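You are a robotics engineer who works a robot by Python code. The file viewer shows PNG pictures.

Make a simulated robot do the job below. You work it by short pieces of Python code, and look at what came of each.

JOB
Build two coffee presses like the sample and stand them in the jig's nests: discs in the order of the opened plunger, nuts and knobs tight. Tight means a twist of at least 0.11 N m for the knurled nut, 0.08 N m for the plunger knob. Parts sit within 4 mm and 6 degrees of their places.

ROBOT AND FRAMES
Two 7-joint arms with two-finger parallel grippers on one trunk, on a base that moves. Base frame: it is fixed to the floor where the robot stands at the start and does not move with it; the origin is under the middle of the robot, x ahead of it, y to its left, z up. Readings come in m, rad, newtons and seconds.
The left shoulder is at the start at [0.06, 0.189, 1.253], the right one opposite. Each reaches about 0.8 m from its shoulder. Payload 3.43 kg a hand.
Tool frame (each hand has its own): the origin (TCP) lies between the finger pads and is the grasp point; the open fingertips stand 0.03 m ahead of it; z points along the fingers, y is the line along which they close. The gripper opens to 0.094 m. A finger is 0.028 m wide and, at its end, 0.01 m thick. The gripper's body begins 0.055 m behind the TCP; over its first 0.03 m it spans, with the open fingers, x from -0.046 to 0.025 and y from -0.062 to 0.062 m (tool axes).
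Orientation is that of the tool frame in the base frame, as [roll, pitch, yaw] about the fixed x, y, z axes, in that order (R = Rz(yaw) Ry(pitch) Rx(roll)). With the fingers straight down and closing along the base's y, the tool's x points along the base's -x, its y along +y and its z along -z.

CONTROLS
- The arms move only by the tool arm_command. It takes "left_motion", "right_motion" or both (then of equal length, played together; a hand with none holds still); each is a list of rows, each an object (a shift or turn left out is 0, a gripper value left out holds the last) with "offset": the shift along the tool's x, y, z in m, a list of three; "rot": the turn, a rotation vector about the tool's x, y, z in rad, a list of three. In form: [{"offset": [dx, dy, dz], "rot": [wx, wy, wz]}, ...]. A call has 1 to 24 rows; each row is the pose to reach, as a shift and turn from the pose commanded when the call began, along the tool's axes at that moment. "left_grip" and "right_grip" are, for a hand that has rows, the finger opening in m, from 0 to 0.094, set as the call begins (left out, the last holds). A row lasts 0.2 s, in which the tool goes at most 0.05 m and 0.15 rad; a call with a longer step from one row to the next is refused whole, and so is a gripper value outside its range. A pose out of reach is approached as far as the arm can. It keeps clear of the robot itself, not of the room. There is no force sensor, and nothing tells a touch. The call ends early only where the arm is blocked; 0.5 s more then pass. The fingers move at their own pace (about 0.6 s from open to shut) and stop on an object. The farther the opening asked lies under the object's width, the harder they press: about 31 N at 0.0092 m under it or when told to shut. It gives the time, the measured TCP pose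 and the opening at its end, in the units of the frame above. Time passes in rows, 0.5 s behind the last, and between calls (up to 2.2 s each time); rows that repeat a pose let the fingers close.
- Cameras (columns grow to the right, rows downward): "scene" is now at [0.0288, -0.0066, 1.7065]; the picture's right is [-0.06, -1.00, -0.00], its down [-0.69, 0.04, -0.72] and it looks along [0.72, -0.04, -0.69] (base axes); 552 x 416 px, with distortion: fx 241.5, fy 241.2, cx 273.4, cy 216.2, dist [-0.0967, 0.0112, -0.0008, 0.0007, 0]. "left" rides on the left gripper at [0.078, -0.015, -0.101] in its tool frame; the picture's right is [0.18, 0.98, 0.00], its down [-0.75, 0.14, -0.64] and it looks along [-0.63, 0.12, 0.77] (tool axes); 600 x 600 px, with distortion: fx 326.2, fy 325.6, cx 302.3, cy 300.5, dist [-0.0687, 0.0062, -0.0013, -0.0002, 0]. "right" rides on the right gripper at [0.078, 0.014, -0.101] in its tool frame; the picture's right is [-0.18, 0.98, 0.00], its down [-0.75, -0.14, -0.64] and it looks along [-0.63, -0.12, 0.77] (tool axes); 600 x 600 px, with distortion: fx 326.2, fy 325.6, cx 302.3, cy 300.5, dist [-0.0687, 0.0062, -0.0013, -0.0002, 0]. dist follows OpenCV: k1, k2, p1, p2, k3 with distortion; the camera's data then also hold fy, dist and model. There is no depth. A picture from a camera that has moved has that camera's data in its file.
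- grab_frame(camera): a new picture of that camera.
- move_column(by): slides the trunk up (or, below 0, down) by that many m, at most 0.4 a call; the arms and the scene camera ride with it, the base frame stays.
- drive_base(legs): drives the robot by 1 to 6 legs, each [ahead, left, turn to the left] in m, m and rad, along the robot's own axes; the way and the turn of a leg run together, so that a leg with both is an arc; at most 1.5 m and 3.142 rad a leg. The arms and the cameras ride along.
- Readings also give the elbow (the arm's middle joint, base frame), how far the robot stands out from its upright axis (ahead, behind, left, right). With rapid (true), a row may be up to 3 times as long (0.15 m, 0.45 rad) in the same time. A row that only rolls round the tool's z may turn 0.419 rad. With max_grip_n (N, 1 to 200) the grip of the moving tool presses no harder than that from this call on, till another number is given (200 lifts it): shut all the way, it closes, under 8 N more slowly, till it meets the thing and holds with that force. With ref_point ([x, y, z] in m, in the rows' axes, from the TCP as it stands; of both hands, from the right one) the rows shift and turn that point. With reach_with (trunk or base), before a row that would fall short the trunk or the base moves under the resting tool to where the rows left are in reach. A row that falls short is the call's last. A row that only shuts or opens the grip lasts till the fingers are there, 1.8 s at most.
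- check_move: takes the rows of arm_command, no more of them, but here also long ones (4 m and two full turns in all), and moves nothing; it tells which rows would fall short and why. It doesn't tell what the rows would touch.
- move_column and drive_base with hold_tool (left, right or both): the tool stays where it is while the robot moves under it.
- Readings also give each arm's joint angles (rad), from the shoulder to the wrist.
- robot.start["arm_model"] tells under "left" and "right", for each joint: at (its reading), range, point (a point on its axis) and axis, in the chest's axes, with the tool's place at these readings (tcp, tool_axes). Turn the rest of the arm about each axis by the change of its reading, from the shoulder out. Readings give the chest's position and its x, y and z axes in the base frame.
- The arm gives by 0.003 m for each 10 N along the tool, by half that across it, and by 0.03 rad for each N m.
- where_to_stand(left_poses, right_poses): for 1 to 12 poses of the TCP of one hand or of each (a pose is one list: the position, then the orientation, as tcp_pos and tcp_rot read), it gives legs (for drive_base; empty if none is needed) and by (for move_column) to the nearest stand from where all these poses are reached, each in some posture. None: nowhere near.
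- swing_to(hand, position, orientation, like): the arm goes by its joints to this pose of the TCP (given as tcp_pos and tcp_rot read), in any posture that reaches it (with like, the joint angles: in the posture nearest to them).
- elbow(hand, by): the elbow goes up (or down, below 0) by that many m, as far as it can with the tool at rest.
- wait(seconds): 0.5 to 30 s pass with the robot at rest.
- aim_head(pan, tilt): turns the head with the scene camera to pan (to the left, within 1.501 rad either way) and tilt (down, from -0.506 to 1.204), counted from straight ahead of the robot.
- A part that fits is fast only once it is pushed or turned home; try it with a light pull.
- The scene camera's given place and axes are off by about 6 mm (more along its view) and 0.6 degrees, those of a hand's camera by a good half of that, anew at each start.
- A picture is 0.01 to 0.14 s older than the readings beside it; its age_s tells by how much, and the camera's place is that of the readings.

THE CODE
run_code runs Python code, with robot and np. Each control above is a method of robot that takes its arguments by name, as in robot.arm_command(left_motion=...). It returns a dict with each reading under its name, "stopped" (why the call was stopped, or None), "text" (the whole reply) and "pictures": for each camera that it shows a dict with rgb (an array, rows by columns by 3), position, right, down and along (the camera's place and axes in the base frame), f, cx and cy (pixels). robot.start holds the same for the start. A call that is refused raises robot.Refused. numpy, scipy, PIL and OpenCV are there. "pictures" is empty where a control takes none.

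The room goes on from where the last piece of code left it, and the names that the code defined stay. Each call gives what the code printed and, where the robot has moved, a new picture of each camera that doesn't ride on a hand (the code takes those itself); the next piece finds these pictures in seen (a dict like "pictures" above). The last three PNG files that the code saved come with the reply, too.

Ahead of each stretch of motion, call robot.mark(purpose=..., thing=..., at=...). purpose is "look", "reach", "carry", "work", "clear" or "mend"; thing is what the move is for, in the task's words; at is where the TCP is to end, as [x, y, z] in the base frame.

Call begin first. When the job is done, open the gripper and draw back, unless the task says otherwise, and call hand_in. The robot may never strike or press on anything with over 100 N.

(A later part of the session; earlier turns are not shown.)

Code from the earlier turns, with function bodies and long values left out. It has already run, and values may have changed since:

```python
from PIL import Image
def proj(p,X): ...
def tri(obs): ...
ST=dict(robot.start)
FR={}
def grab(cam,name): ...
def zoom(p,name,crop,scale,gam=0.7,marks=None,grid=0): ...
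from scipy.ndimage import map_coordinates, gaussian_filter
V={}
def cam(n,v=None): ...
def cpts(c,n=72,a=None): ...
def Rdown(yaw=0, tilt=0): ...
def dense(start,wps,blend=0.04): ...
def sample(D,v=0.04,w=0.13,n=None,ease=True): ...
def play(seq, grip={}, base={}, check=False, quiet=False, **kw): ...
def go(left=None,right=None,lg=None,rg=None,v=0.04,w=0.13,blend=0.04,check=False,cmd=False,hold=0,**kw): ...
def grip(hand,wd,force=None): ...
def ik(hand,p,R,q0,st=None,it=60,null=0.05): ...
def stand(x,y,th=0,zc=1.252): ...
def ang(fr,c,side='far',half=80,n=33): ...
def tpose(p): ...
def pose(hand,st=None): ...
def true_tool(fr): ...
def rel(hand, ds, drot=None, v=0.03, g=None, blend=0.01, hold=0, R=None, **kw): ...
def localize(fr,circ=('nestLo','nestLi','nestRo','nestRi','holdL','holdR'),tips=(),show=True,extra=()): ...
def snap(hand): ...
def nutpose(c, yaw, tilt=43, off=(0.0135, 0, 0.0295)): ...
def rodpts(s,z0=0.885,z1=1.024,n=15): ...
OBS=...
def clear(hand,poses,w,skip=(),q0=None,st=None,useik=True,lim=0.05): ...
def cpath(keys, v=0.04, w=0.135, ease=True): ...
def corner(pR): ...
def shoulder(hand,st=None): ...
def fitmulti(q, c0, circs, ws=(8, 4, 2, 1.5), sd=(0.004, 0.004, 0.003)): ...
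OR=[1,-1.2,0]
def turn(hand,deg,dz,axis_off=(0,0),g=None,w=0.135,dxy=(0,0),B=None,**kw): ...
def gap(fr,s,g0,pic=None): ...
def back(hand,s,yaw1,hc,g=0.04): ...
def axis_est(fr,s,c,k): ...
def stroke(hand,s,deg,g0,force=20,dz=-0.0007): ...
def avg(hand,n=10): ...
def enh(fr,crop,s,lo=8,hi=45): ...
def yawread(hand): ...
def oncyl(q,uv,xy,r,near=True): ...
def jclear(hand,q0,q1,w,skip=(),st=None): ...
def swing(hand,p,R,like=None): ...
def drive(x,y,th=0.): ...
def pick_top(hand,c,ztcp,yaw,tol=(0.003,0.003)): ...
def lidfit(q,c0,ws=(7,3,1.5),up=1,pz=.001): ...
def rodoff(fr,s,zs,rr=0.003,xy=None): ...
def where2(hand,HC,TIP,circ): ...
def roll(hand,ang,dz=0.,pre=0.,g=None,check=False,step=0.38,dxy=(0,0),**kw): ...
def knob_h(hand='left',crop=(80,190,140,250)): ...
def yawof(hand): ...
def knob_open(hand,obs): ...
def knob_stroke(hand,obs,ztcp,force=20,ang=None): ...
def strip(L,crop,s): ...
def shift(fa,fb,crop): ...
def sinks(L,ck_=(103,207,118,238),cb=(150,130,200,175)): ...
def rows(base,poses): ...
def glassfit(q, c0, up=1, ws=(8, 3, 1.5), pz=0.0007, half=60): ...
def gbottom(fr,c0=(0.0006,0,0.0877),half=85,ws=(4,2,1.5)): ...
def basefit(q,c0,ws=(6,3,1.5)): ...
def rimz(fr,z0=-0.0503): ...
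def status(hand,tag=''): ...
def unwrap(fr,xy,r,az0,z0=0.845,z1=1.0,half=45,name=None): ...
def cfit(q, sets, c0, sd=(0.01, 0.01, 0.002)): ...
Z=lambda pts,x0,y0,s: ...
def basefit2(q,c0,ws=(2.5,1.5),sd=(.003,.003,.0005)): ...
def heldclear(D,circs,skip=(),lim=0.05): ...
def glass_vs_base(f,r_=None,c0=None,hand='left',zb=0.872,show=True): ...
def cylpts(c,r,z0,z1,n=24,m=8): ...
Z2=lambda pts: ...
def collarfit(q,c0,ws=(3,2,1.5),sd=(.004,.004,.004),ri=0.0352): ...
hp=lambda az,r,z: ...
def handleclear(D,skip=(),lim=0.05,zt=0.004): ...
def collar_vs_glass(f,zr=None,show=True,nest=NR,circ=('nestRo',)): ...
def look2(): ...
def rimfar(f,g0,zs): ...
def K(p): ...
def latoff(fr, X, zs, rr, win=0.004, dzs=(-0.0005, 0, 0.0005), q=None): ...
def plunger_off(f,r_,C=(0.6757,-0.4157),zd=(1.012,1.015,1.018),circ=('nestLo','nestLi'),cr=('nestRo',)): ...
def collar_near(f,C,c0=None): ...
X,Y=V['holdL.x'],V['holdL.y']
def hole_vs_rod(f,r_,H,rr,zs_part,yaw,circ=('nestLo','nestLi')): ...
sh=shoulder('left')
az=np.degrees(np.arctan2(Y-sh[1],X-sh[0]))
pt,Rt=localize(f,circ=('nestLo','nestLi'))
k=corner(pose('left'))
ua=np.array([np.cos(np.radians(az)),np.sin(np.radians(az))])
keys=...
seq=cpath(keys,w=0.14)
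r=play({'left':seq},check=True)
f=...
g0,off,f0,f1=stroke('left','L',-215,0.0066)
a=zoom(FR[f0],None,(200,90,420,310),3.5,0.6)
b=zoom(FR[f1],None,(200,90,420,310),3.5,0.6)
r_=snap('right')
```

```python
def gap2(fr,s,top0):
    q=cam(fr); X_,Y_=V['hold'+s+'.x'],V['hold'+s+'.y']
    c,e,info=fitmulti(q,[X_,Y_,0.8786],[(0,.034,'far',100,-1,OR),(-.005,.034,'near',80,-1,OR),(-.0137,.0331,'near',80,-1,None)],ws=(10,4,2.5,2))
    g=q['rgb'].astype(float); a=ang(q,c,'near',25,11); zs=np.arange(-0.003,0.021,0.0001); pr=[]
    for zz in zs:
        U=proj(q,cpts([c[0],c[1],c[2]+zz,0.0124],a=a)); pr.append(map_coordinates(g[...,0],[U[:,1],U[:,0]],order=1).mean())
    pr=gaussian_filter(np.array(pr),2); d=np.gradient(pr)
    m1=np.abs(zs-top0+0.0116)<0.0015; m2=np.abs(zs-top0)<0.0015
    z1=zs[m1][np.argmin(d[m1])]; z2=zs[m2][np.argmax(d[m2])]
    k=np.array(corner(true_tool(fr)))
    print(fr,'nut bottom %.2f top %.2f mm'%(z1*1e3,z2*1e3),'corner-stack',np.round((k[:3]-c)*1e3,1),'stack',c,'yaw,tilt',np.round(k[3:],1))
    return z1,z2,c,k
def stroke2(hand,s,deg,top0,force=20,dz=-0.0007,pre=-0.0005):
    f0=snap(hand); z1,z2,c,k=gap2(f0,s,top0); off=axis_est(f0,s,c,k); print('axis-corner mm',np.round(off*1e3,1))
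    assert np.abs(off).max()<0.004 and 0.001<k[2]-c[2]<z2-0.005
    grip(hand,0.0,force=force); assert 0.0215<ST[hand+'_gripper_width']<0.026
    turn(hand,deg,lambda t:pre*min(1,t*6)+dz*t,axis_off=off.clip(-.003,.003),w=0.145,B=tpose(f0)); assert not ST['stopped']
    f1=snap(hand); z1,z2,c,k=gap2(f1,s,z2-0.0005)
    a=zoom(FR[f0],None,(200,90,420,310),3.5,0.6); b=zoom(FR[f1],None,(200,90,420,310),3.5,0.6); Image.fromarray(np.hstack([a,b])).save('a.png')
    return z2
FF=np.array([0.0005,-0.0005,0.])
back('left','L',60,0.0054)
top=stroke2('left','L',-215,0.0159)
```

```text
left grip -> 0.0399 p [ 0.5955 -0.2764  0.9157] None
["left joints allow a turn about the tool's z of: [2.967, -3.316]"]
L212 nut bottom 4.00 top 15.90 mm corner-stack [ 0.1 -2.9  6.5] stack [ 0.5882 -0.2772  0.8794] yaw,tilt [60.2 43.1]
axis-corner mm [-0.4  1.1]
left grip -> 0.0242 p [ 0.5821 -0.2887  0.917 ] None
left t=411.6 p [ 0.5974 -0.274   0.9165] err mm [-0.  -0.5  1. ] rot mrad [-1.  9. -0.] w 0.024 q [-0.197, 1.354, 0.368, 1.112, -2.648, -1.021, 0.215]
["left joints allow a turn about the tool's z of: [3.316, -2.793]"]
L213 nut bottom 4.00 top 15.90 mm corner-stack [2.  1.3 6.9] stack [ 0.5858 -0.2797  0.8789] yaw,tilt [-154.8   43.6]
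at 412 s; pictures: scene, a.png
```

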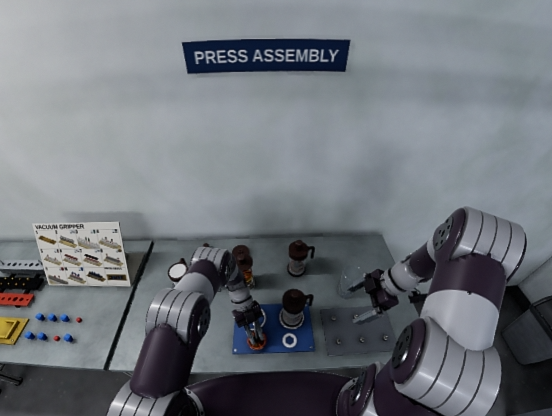

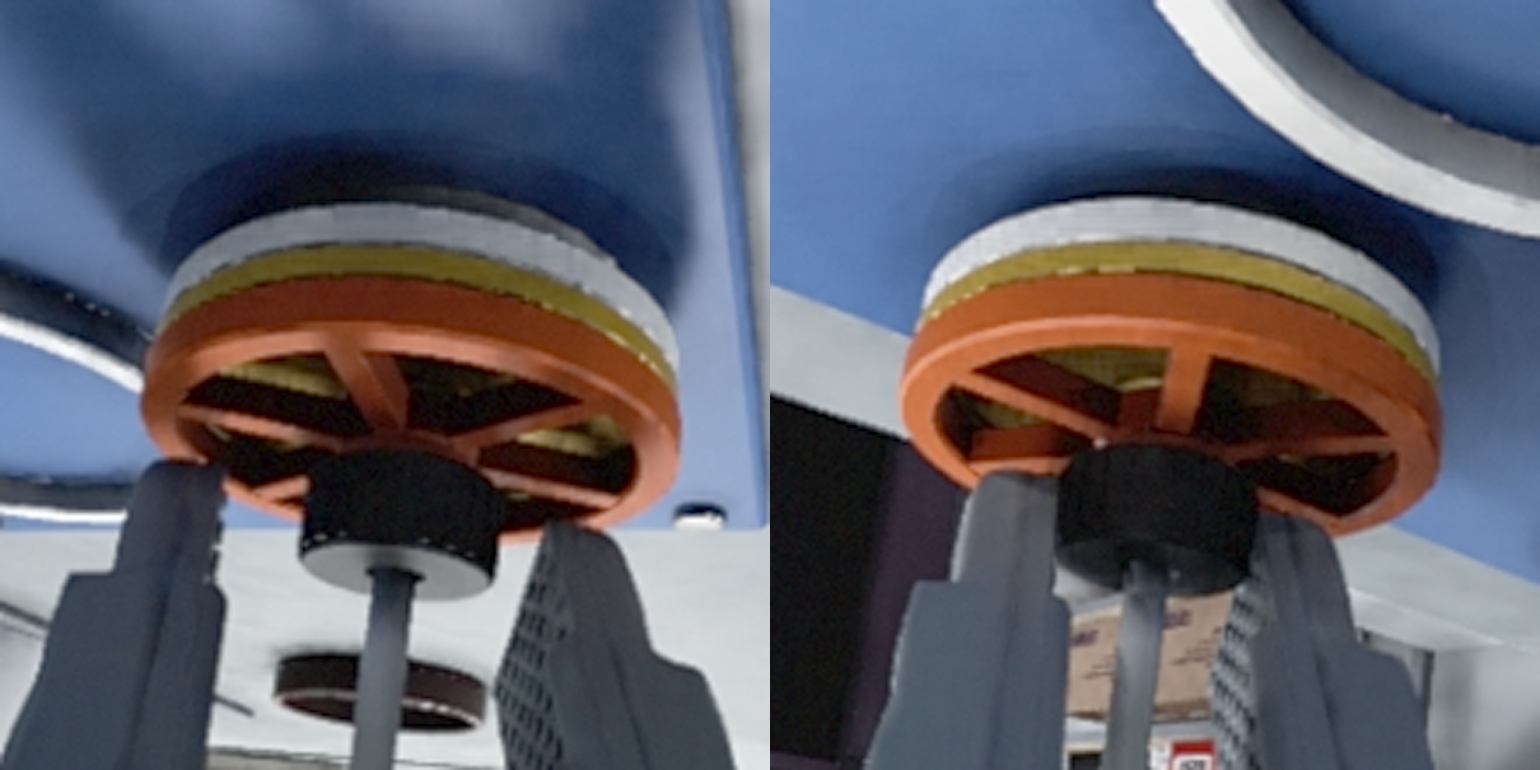

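```python
FF=np.array([0.0002,0.0002,0.])
back('left','L',60,0.0048)
top=stroke2('left','L',-215,0.0154)
```

```text
left grip -> 0.04 p [ 0.5973 -0.2745  0.9134] None
["left joints allow a turn about the tool's z of: [2.967, -3.316]"]
L214 nut bottom 3.40 top 15.20 mm corner-stack [ 0.2 -1.7  6.1] stack [ 0.5886 -0.2763  0.8791] yaw,tilt [60.4 43. ]
axis-corner mm [-0.7 -0.4]
left grip -> 0.0237 p [ 0.583  -0.2864  0.9154] None
left t=426.2 p [ 0.5955 -0.2744  0.9152] err mm [-1.1 -0.2  0.4] rot mrad [ 3.  5. -2.] w 0.0237 q [-0.201, 1.354, 0.354, 1.14, -2.642, -1.0, 0.211]
["left joints allow a turn about the tool's z of: [3.142, -2.793]"]
L215 nut bottom 3.40 top 15.10 mm corner-stack [0.6 0.9 5.8] stack [ 0.5855 -0.2795  0.8787] yaw,tilt [-154.7   43.2]
at 426 s; pictures: scene, a.png
```

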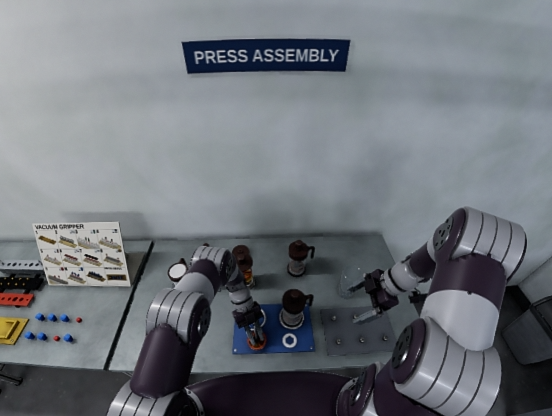

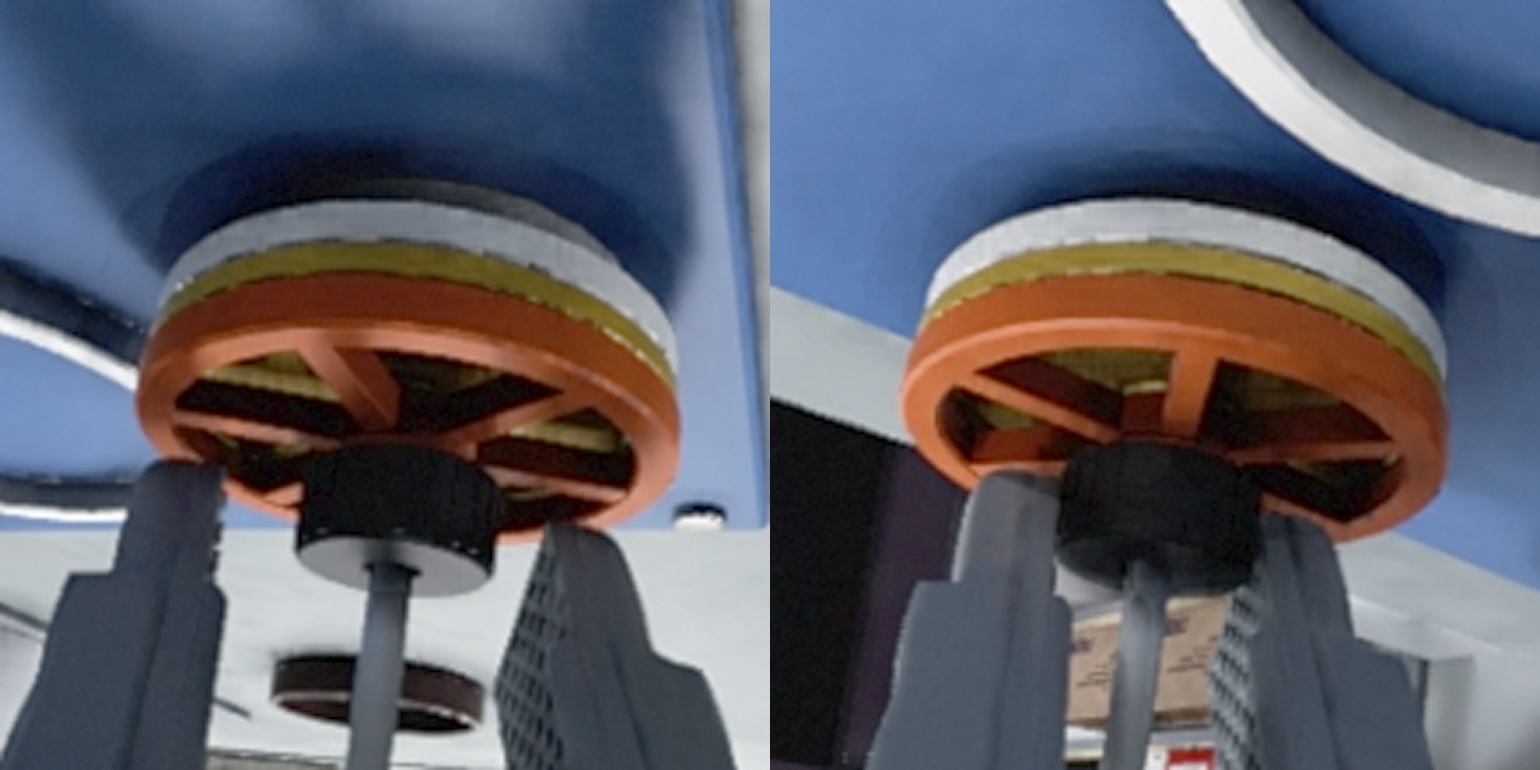

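```python
back('left','L',60,0.0042); top=stroke2('left','L',-215,0.0146)
back('left','L',60,0.0036); top=stroke2('left','L',-215,0.0140)
```

```text
left grip -> 0.0398 p [ 0.5971 -0.2733  0.9138] None
["left joints allow a turn about the tool's z of: [2.967, -3.316]"]
L216 nut bottom 2.90 top 14.80 mm corner-stack [-1.7 -3.9  4.8] stack [ 0.5887 -0.276   0.8791] yaw,tilt [60.3 42.8]
axis-corner mm [1.1 1.6]
left grip -> 0.0236 p [ 0.5824 -0.2897  0.9143] None
left t=440.5 p [ 0.5983 -0.273   0.9141] err mm [-0.9  0.5  0.6] rot mrad [ 3. 14. -3.] w 0.0234 q [-0.199, 1.379, 0.323, 1.134, -2.649, -1.018, 0.22]
["left joints allow a turn about the tool's z of: [3.316, -2.793]"]
L217 nut bottom 2.50 top 14.90 mm corner-stack [3.7 2.5 6.3] stack [ 0.585  -0.2796  0.8771] yaw,tilt [-154.9   43.5]
left grip -> 0.0395 p [ 0.5999 -0.2751  0.9134] None
["left joints allow a turn about the tool's z of: [2.967, -3.316]"]
L218 nut bottom 2.00 top 14.20 mm corner-stack [-0.1 -2.7  4.2] stack [ 0.5881 -0.2771  0.8779] yaw,tilt [60.1 43. ]
axis-corner mm [-0.3  0.8]
left grip -> 0.0239 p [ 0.5829 -0.2868  0.9145] None
left t=455.2 p [ 0.5973 -0.2738  0.9143] err mm [-0.1  0.1  2.6] rot mrad [-3.  7. -5.] w 0.0237 q [-0.195, 1.374, 0.342, 1.126, -2.646, -1.014, 0.204]
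["left joints allow a turn about the tool's z of: [3.142, -2.793]"]
L219 nut bottom 3.20 top 15.20 mm corner-stack [4.2 2.8 7.3] stack [ 0.5835 -0.281   0.8762] yaw,tilt [-155.2   43.4]
at 455 s; pictures: scene, a.png
```

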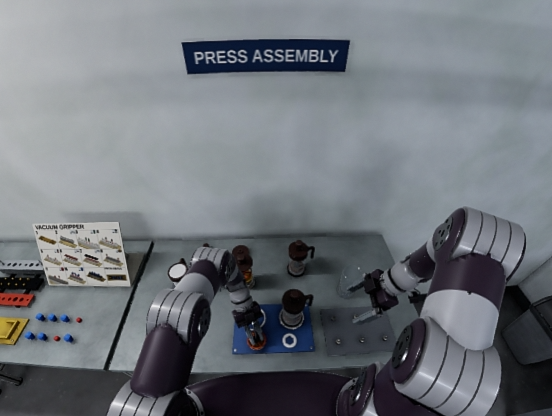

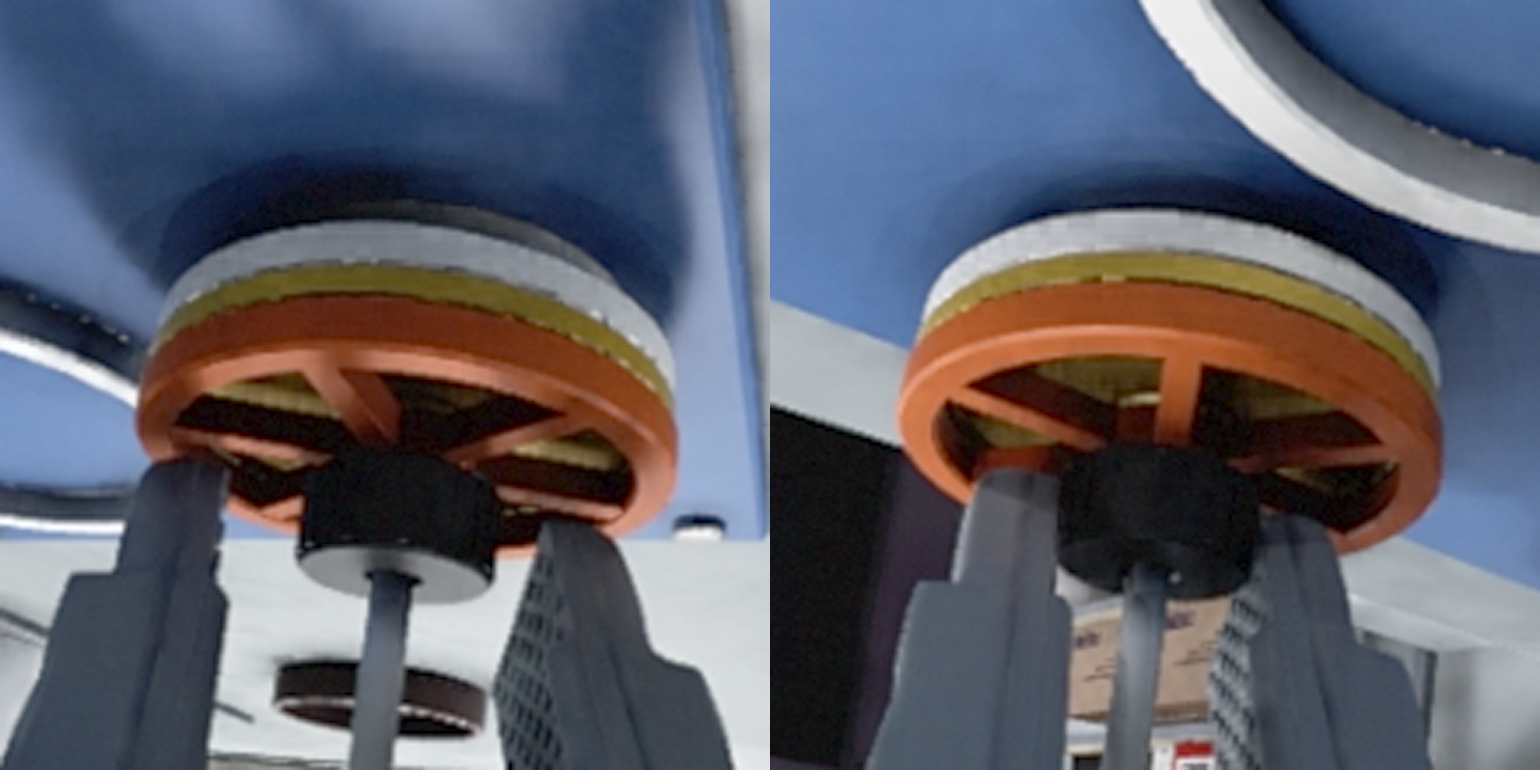

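```python
r0=snap('right')
back('left','L',60,0.0034)
r1=snap('right')
mk=lambda r:[proj(cam(r),rodpts('L'))]
a=zoom(FR[r0],None,(290,150,400,310),6,0.6,marks=mk(r0)); b=zoom(FR[r1],None,(290,150,400,310),6,0.6,marks=mk(r1)); Image.fromarray(np.hstack([a,b])).save('b.png')
f=snap('left'); gap2(f,'L',0.0136); zoom(FR[f],'a.png',(200,90,420,310),4,0.6)
```

```text
left grip -> 0.0398 p [ 0.597  -0.2736  0.9129] None
["left joints allow a turn about the tool's z of: [2.967, -3.316]"]
L222 nut bottom 1.40 top 13.50 mm corner-stack [ 0.7 -2.   2.6] stack [ 0.5879 -0.2767  0.8774] yaw,tilt [60.1 42.9]
at 462 s; pictures: scene, b.png, a.png
```

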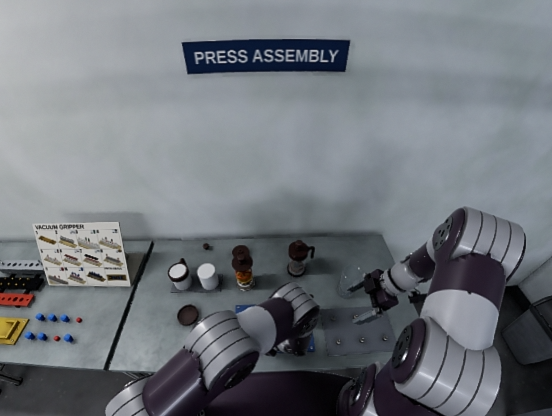

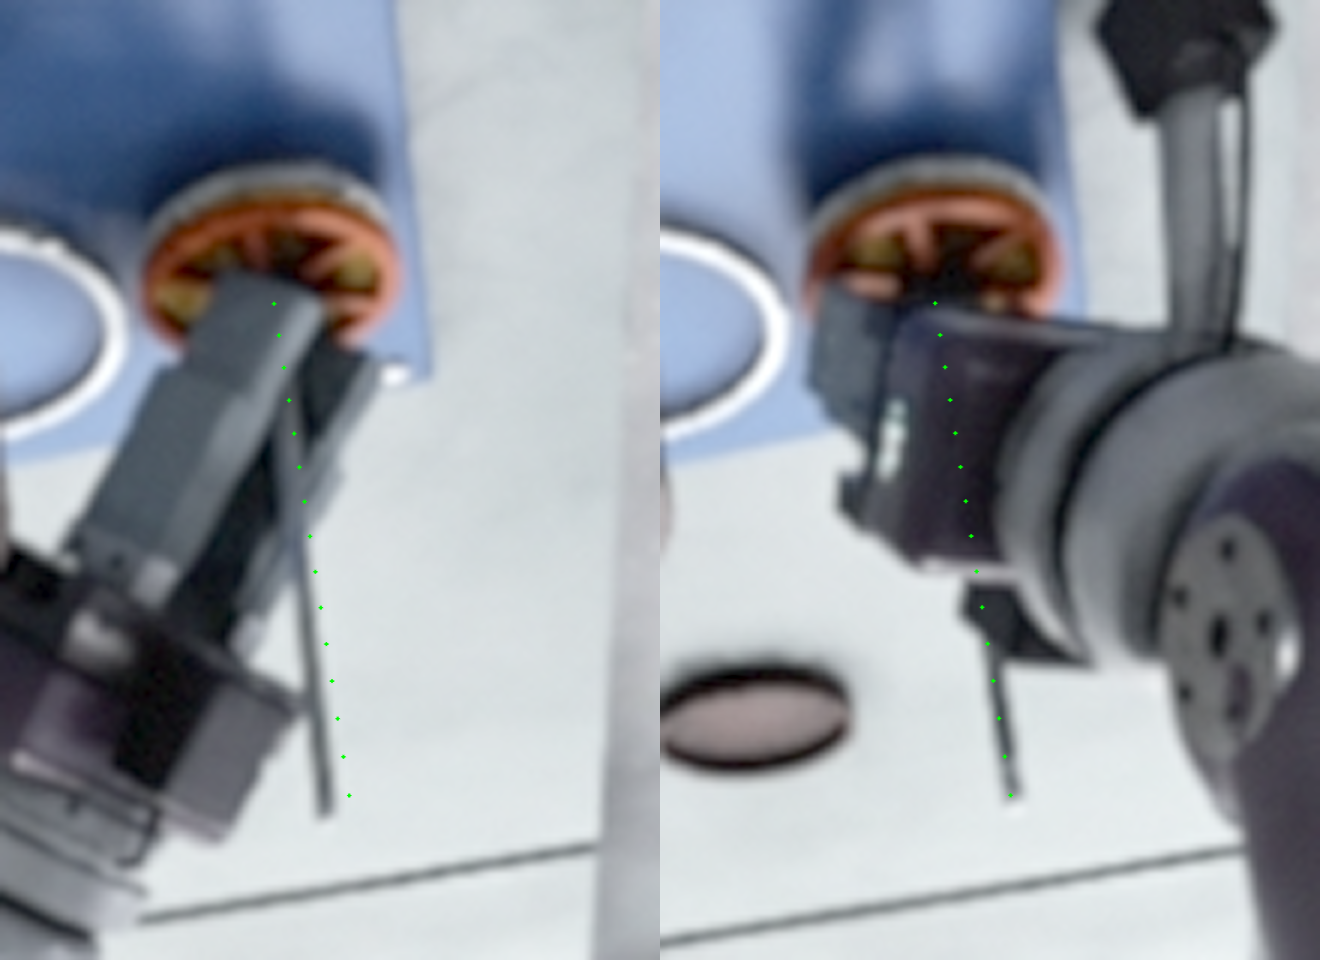

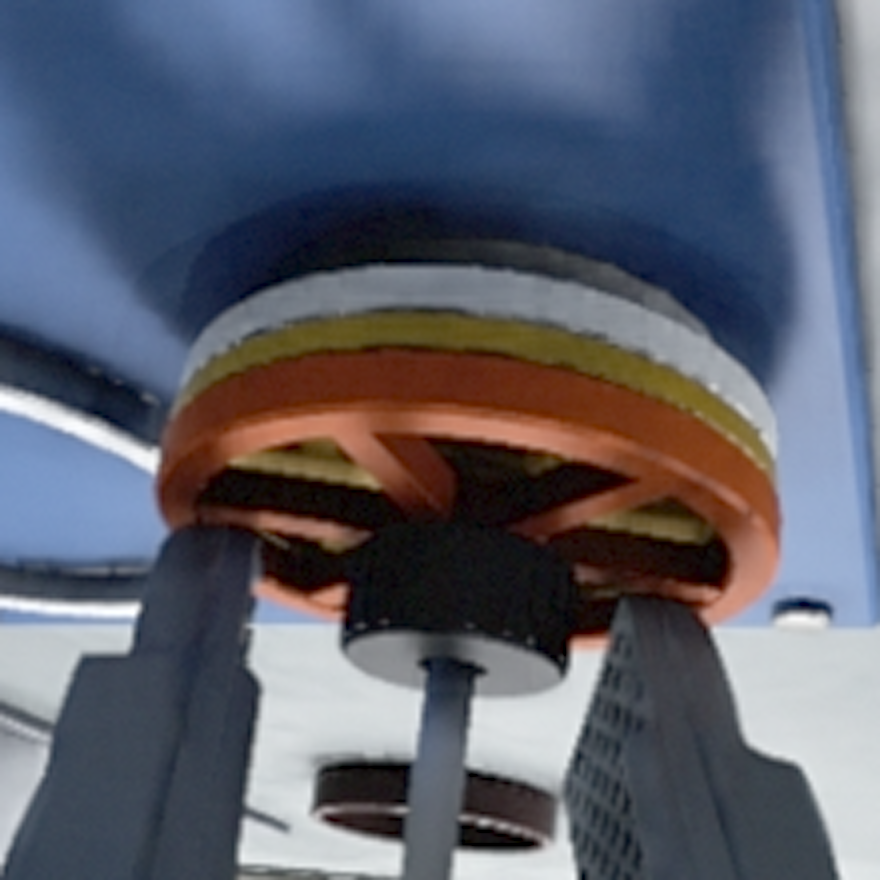

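```python
_axis_est=axis_est
def axis_est(fr,s,c,k): return _axis_est(fr,s,c,k)+np.array([-0.0003,-0.0003])
top=stroke2('left','L',-215,0.0135,pre=0.0002,dz=-0.0006)
back('left','L',60,0.0036)
f=snap('left'); gap2(f,'L',0.0130); zoom(FR[f],'b.png',(200,90,420,310),4,0.6)
```

```text
L223 nut bottom 1.40 top 13.50 mm corner-stack [ 0.7 -2.   2.7] stack [ 0.5879 -0.2767  0.8774] yaw,tilt [60.1 42.9]
axis-corner mm [-1.2 -0.3]
left grip -> 0.024 p [ 0.5831 -0.2865  0.9126] None
left t=469.6 p [ 0.5963 -0.2757  0.9112] err mm [ 0.8 -1.4  0.7] rot mrad [4. 4. 1.] w 0.0239 q [-0.204, 1.377, 0.332, 1.143, -2.641, -0.997, 0.215]
["left joints allow a turn about the tool's z of: [3.142, -2.793]"]
L224 nut bottom 0.80 top 13.00 mm corner-stack [1.4 1.2 2.6] stack [ 0.5855 -0.281   0.8778] yaw,tilt [-154.8   43. ]
left grip -> 0.0397 p [ 0.5976 -0.2745  0.9104] None
["left joints allow a turn about the tool's z of: [2.967, -3.316]"]
L225 nut bottom 1.30 top 13.20 mm corner-stack [-1.  -2.8  6.3] stack [ 0.5867 -0.2772  0.8792] yaw,tilt [59.9 43.2]
at 477 s; pictures: scene, a.png, b.png
```

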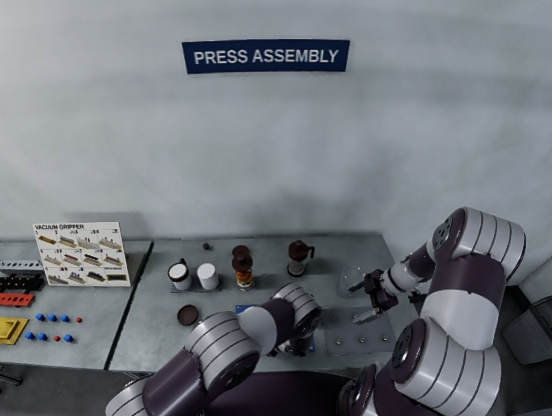

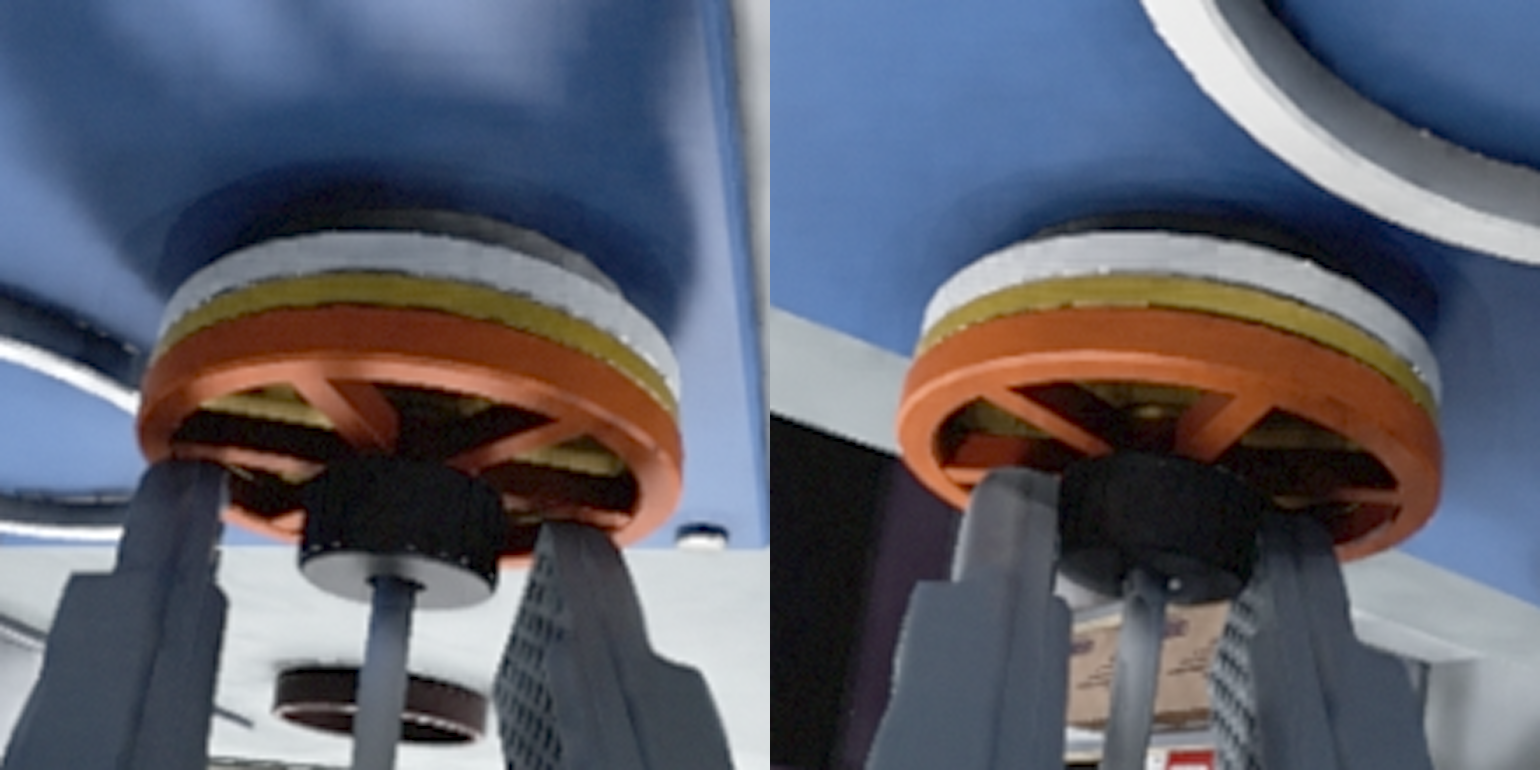

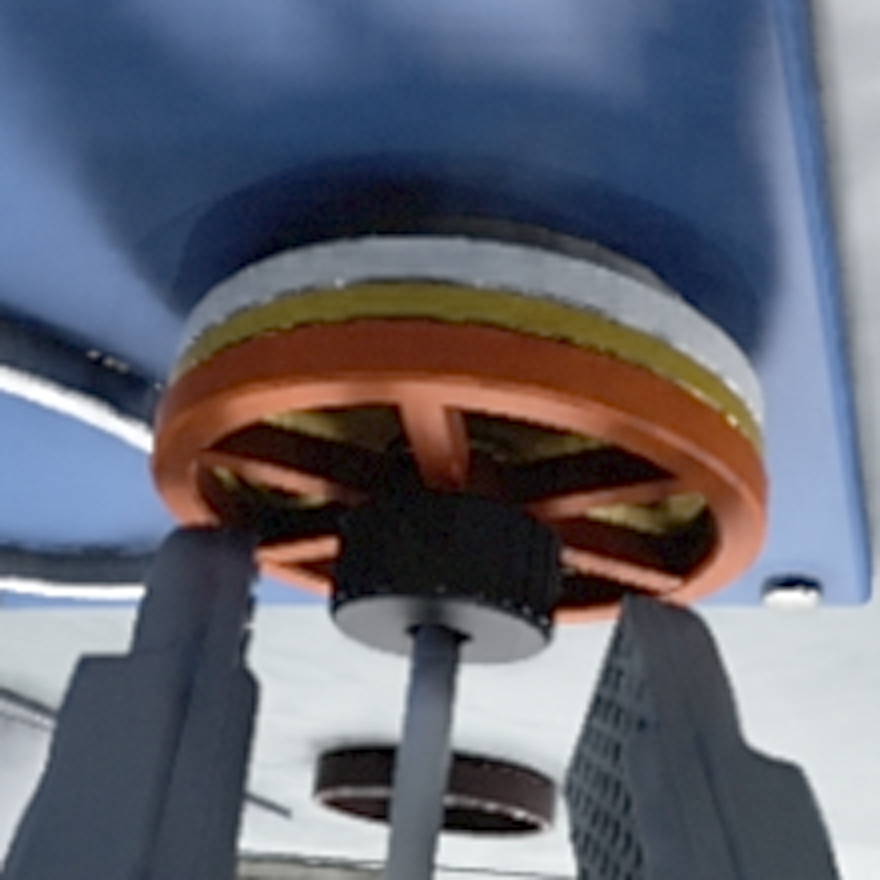

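```python
rel('left',[[0.0008,0.0005,-0.0018]],v=0.004)
top=stroke2('left','L',-215,0.0131,pre=-0.0002,dz=-0.0005)
y0=yawof('left'); q0=np.array(ST['left_joint angles']); fa=avg('left',5); r0=snap('right')
grip('left',0.04)
print('spring-back mrad',np.round((yawof('left')-y0)*1e3,1),'dq',np.array(ST['left_joint angles'])-q0)
fb=avg('left',5); gap2(fb,'L',0.0127)
a=zoom(FR[fa],None,(0,0,600,400),1.3,0.7); b=zoom(FR[fb],None,(0,0,600,400),1.3,0.7); Image.fromarray(np.hstack([a,b])).save('b.png')
```

```text
left t=477.1 p [ 0.5826 -0.2883  0.914 ] err mm [ 1.4  0.1 -0.5] rot mrad [-0.  2.  1.] w 0.0397 q [-0.948, 1.194, 0.557, 1.356, 2.019, -0.768, -0.042]
["left joints allow a turn about the tool's z of: [2.967, -3.316]"]
L226 nut bottom 0.10 top 13.20 mm corner-stack [-0.1 -2.5  4.4] stack [ 0.5878 -0.2769  0.8788] yaw,tilt [59.9 43.1]
axis-corner mm [-0.4  0.3]
left grip -> 0.0241 p [ 0.5824 -0.2883  0.9137] None
left t=484.5 p [ 0.5976 -0.2737  0.9133] err mm [ 1.1  0.6 -0. ] rot mrad [ 7. -6.  6.] w 0.0241 q [-0.199, 1.372, 0.325, 1.154, -2.642, -0.991, 0.208]
["left joints allow a turn about the tool's z of: [3.142, -2.793]"]
L227 nut bottom 0.70 top 12.90 mm corner-stack [4.7 1.8 3.9] stack [ 0.5838 -0.2797  0.8785] yaw,tilt [-154.7   42.6]
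left grip -> 0.0401 p [ 0.5964 -0.2729  0.9118] None
spring-back mrad [ -7.1 -11.2 -10.7] dq [-0.002  0.002  0.001 -0.002  0.001  0.    -0.013]
L230 nut bottom 0.40 top 12.90 mm corner-stack [2.5 1.5 3.2] stack [ 0.5848 -0.2787  0.8778] yaw,tilt [-155.4   42.8]
at 485 s; pictures: scene, a.png, b.png
```

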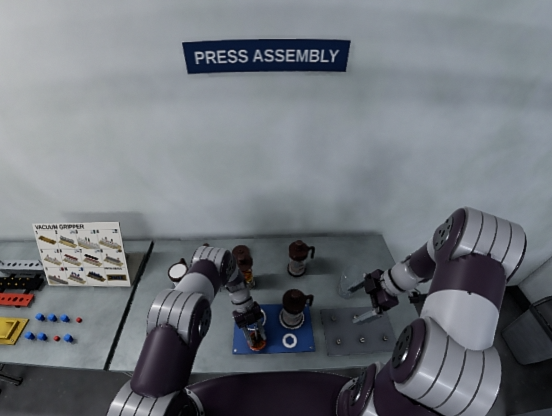

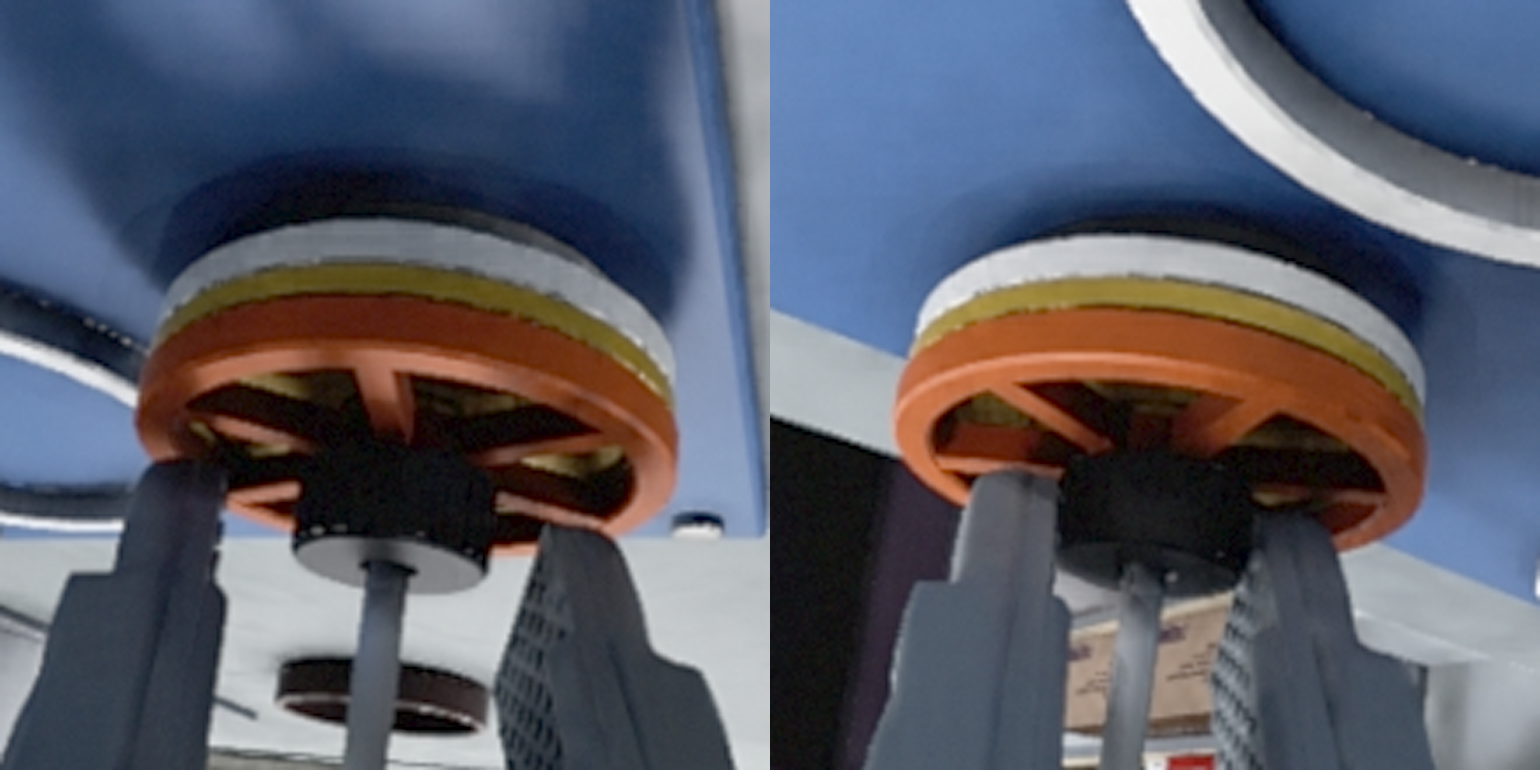

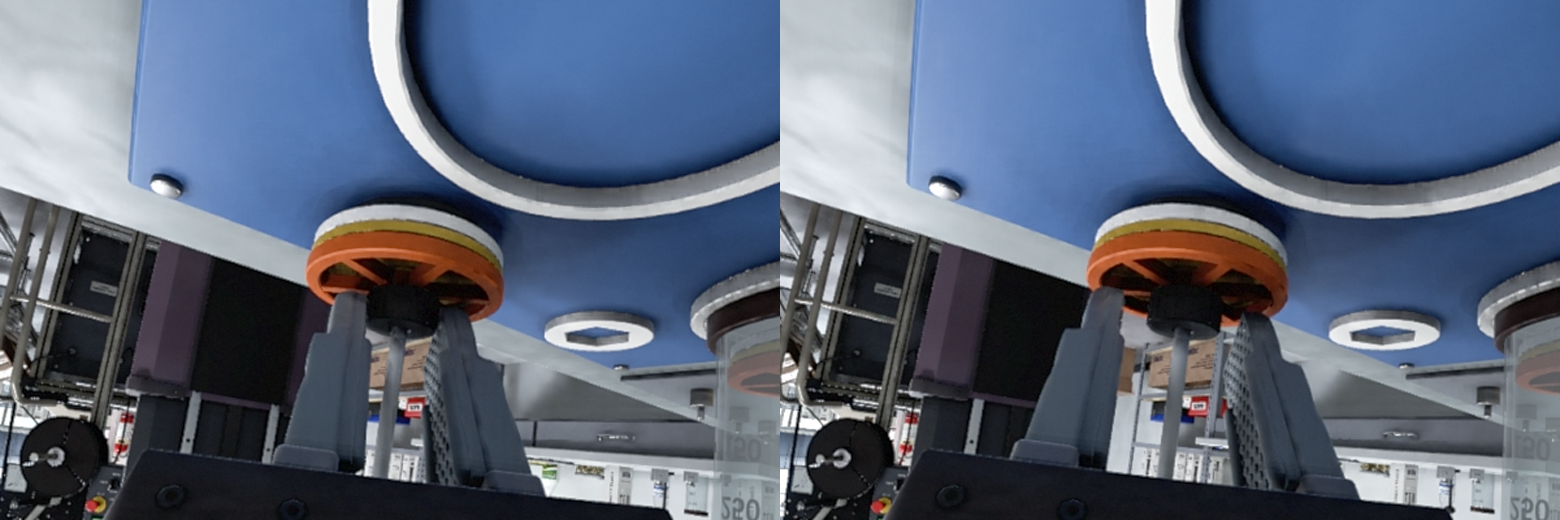

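```python
axis_est=_axis_est
k=corner(pose('left')); uo=-np.array([np.cos(np.radians(k[3])),np.sin(np.radians(k[3]))])
keys=[k,[*(np.array(k[:2])+0.006*uo),0.93,k[3]+2,43],[*(np.array(k[:2])+0.02*uo),1.06,k[3]+15,33]]
seq=cpath(keys); print(len(seq)); q1=clear('left',seq,0.045,lim=0.06); play({'left':seq},check=True)
BX,BY=0.53,-0.21; dB=np.array([BX,BY])-ST['robot x, y, heading'][:2]
KN2=np.array([1.0476,-0.0259]); LID2=np.array([1.0135,-0.1966])
tl=np.r_[KN2-dB-[0.015,0],1.07]; tr=np.r_[LID2-dB-[0.008,0],1.11]; print(tl,tr)
q2=ik('left',tl,Rdown(0),[0,0.8,0.4,1.3,0,0.6,0])[0]; print(np.round(q2,2)); jclear('left',q1,q2,0.045)
st=stand(BX,BY,0,1.336)
clear('left',[(np.r_[KN2,z],Rdown(0)) for z in (1.07,0.98,0.93,0.889)],0.045,q0=q2,st=st)
clear('right',[(np.r_[LID2,z],Rdown(80)) for z in (1.11,0.98,0.93,0.896)],0.045,q0=[-0.4,0.8,0.4,1.3,0,0.6,-1.0],st=st)
wr=[([0.66,-0.47,1.15],Rdown(83,14)),(tr,Rdown(80))]
clear('right',sample(dense(pose('right'),wr,0.06)),0.06,lim=0.07)
for hd,P0,w_ in (('left',(tl,Rdown(0)),0.045),('right',(tr,Rdown(80)),0.045)):
    clear(hd,[(P0[0]+np.r_[dB*t,0],P0[1]) for t in np.linspace(0,1,15)],w_,useik=False,lim=0.09)
```

```text
6
{'rodL': (0.014, 'body', 0), 'stackL': (0.022, 'finger', 0), 'opened': (0.044, 'fore', 0), 'pressR': (0.058, 'body', 0)} ik err 0.0000
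 q min [-0.19  0.77  0.24  1.22 -2.64 -1.    0.2 ] max [-0.16  1.32  0.31  1.78 -2.56 -0.84  0.35] end [-0.17  0.77  0.24  1.78 -2.56 -0.84  0.35]
check: 6 rows every row is in reach
[ 0.7573 -0.1343  1.07  ] [ 0.7302 -0.305   1.11  ]
[-0.01  0.84  0.24  1.51  0.    0.55  0.01]
tcp z min 1.070 path [[0.61, -0.27, 1.09], [0.74, -0.28, 1.09], [0.82, -0.2, 1.09], [0.81, -0.13, 1.08], [0.76, -0.13, 1.07]]
{'rodL': (0.04, 'finger', 1), 'opened': (0.013, 'finger', 12), 'pressR': (0.079, 'finger', 3)} ik err 0.0000
{'wall': (0.008, 'fore', 3)} ik err 0.0000
 q min [-0.01  0.88  0.19  1.13 -0.    0.42  0.01] max [-0.01  1.4   0.22  1.47 -0.    0.59  0.01] end [-0.01  1.4   0.19  1.13 -0.    0.42  0.01]
{'wall': (0.026, 'body', 3)} ik err 0.0000
 q min [-0.44  0.76  0.27  1.02  0.    0.49 -0.95] max [-0.44  1.37  0.34  1.35  0.    0.71 -0.95] end [-0.44  1.37  0.27  1.02  0.    0.49 -0.95]
{'pressR': (0.049, 'finger', 6)} ik err 0.0000
 q min [-0.45  0.16  0.16  1.48 -0.    0.48 -2.56] max [ 0.52  0.83  0.76  1.85  0.68  0.76 -0.94] end [-0.45  0.83  0.16  1.48 -0.    0.67 -0.94]
{'opened': (0.048, 'finger', 2), 'wall': (0.028, 'wrist', 14)} ik err 0.0000
{'opened': (0.03, 'finger', 6), 'wall': (0.034, 'body', 14)} ik err 0.0000
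at 485 s; pictures: scene
```

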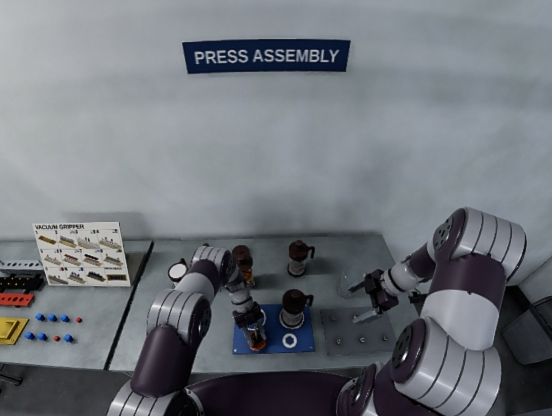

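```python
s=grab('scene','S_d')
def signcorners(n):
    im=FR[n]['rgb'].astype(float); m=((im[...,2]-im[...,0])>30)&(im.sum(2)<330); m[200:]=0
    from scipy import ndimage as ni
    m=ni.binary_fill_holes(m); lab,k_=ni.label(m); m=lab==(1+np.argmax(ni.sum(m,lab,range(1,k_+1))))
    ys,xs=np.nonzero(m); out=[]
    for sx,sy in((-1,-1),(1,-1),(1,1),(-1,1)):
        i=np.argmax(sx*xs+sy*ys); out.append((xs[i]+.5*sx,ys[i]+.5*sy))
    return out
SC={n:signcorners(n) for n in('S_a','S_b','S_c','S_d')}
for i in range(4): print(tri([(cam(n),SC[n][i]) for n in SC]))
# wrist outline in the side picture taken at the stroke start
qn=[n for n in FR if n.startswith('R2') and abs(FR[n]['st']['time']-388.6)<1][0]; print(qn)
pl_,Rl_=tpose(FR['L207']); qq=cam(qn)
def ring(z,r): return [pl_+Rl_@[r*np.cos(t),r*np.sin(t),z] for t in np.linspace(0,2*np.pi,36)]
zoom(FR[qn],'a.png',(330,150,520,380),5,0.6,marks=[proj(qq,ring(-0.14,0.045)),(proj(qq,ring(-0.205,0.045)),(255,255,0))])
```

```text
(array([ 1.1297, -0.1041,  1.7046]), [array([-0.,  0.]), array([-0.2,  0.1]), array([0.9, 0.3]), array([-0.4, -0.3])])
(array([ 1.1082, -0.5858,  1.7059]), [array([-0. ,  0.1]), array([ 0.1, -0. ]), array([-0.3,  0.7]), array([ 0. , -0.6])])
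(array([ 1.1133, -0.5892,  1.6289]), [array([ 0.2, -0.6]), array([-0.4,  0.8]), array([-0.2, -0.3]), array([ 0.3, -0.1])])
(array([ 1.1247, -0.1011,  1.6243]), [array([-0.1, -0.4]), array([0.4, 0.5]), array([ 0.3, -0. ]), array([-0.5, -0.1])])
R208
at 485 s; pictures: a.png
```

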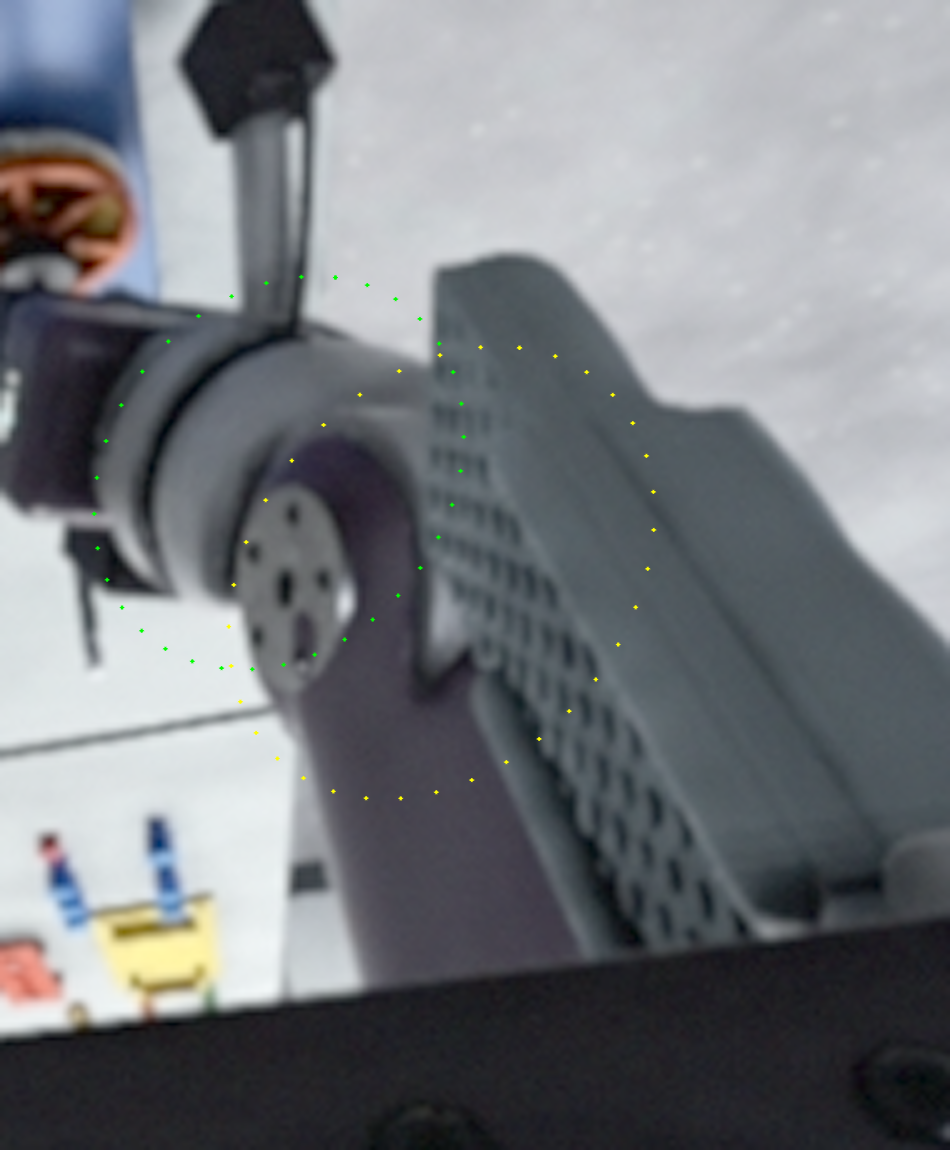

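```python
OBS['wall']=OBS['wall']+[0.005,0,0]
keys=[k,[*(np.array(k[:2])+0.006*uo),0.94,k[3]+2,43],[*(np.array(k[:2])+0.02*uo),1.10,k[3]+15,33]]
seq=cpath(keys); q1=clear('left',seq,0.045,lim=0.06)
tl=np.r_[KN2-dB-[0.015,0],1.11]; q2=ik('left',tl,Rdown(0),q2)[0]; jclear('left',q1,q2,0.045)
robot.mark(purpose='clear',thing='knurled nut (tight)',at=list(seq[-1][0]))
play({'left':seq},{'left':0.045})
r_=avg('right',5); FR[r_]['rgb']=FR[r_]['avg'].round().astype(np.uint8); zoom(FR[r_],'b.png',(290,150,400,310),6,0.6,marks=mk(r_))
robot.mark(purpose='reach',thing='plunger knob (second)',at=[KN2[0],KN2[1],0.889])
swing('left',tl,Rdown(0),q2)
go(right=wr,blend=0.06,check=True)
```

```text
{'rodL': (0.014, 'body', 0), 'stackL': (0.022, 'finger', 0), 'opened': (0.044, 'fore', 0), 'pressR': (0.058, 'body', 0)} ik err 0.0000
 q min [-0.2   0.68  0.21  1.22 -2.64 -1.    0.2 ] max [-0.16  1.32  0.31  1.83 -2.59 -0.91  0.41] end [-0.17  0.68  0.21  1.83 -2.59 -0.91  0.41]
tcp z min 1.110 path [[0.61, -0.27, 1.13], [0.75, -0.28, 1.13], [0.83, -0.21, 1.14], [0.82, -0.13, 1.12], [0.76, -0.13, 1.11]]
{'rodL': (0.076, 'finger', 1), 'opened': (0.047, 'finger', 12)} ik err 0.0000
left t=487.0 p [ 0.6124 -0.2677  1.1331] err mm [ 3.4 -1.9  1. ] rot mrad [-4.  6.  8.] w 0.0454 q [-0.161, 0.597, 0.358, 1.728, -2.601, -0.941, 0.426]
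["left joints allow a turn about the tool's z of: [3.491, -2.443]"]
Traceback (most recent call last):
  File "code162", line 9, in <module>
    swing('left',tl,Rdown(0),q2)
    ~~~~~^^^^^^^^^^^^^^^^^^^^^^^
  File "code63", line 5, in swing
    r=upd(robot.swing_to(**a)); print(hand,'swing t=%.1f'%ST['time'],pose(hand)[0],ST[hand+'_joint angles'],r['stopped']); CMD[hand]=(np.array(p),R); return r
          ~~~~~~~~~~~~~~^^^^^
Refused: it found no way there; nothing moved
at 487 s; pictures: scene, b.png
```

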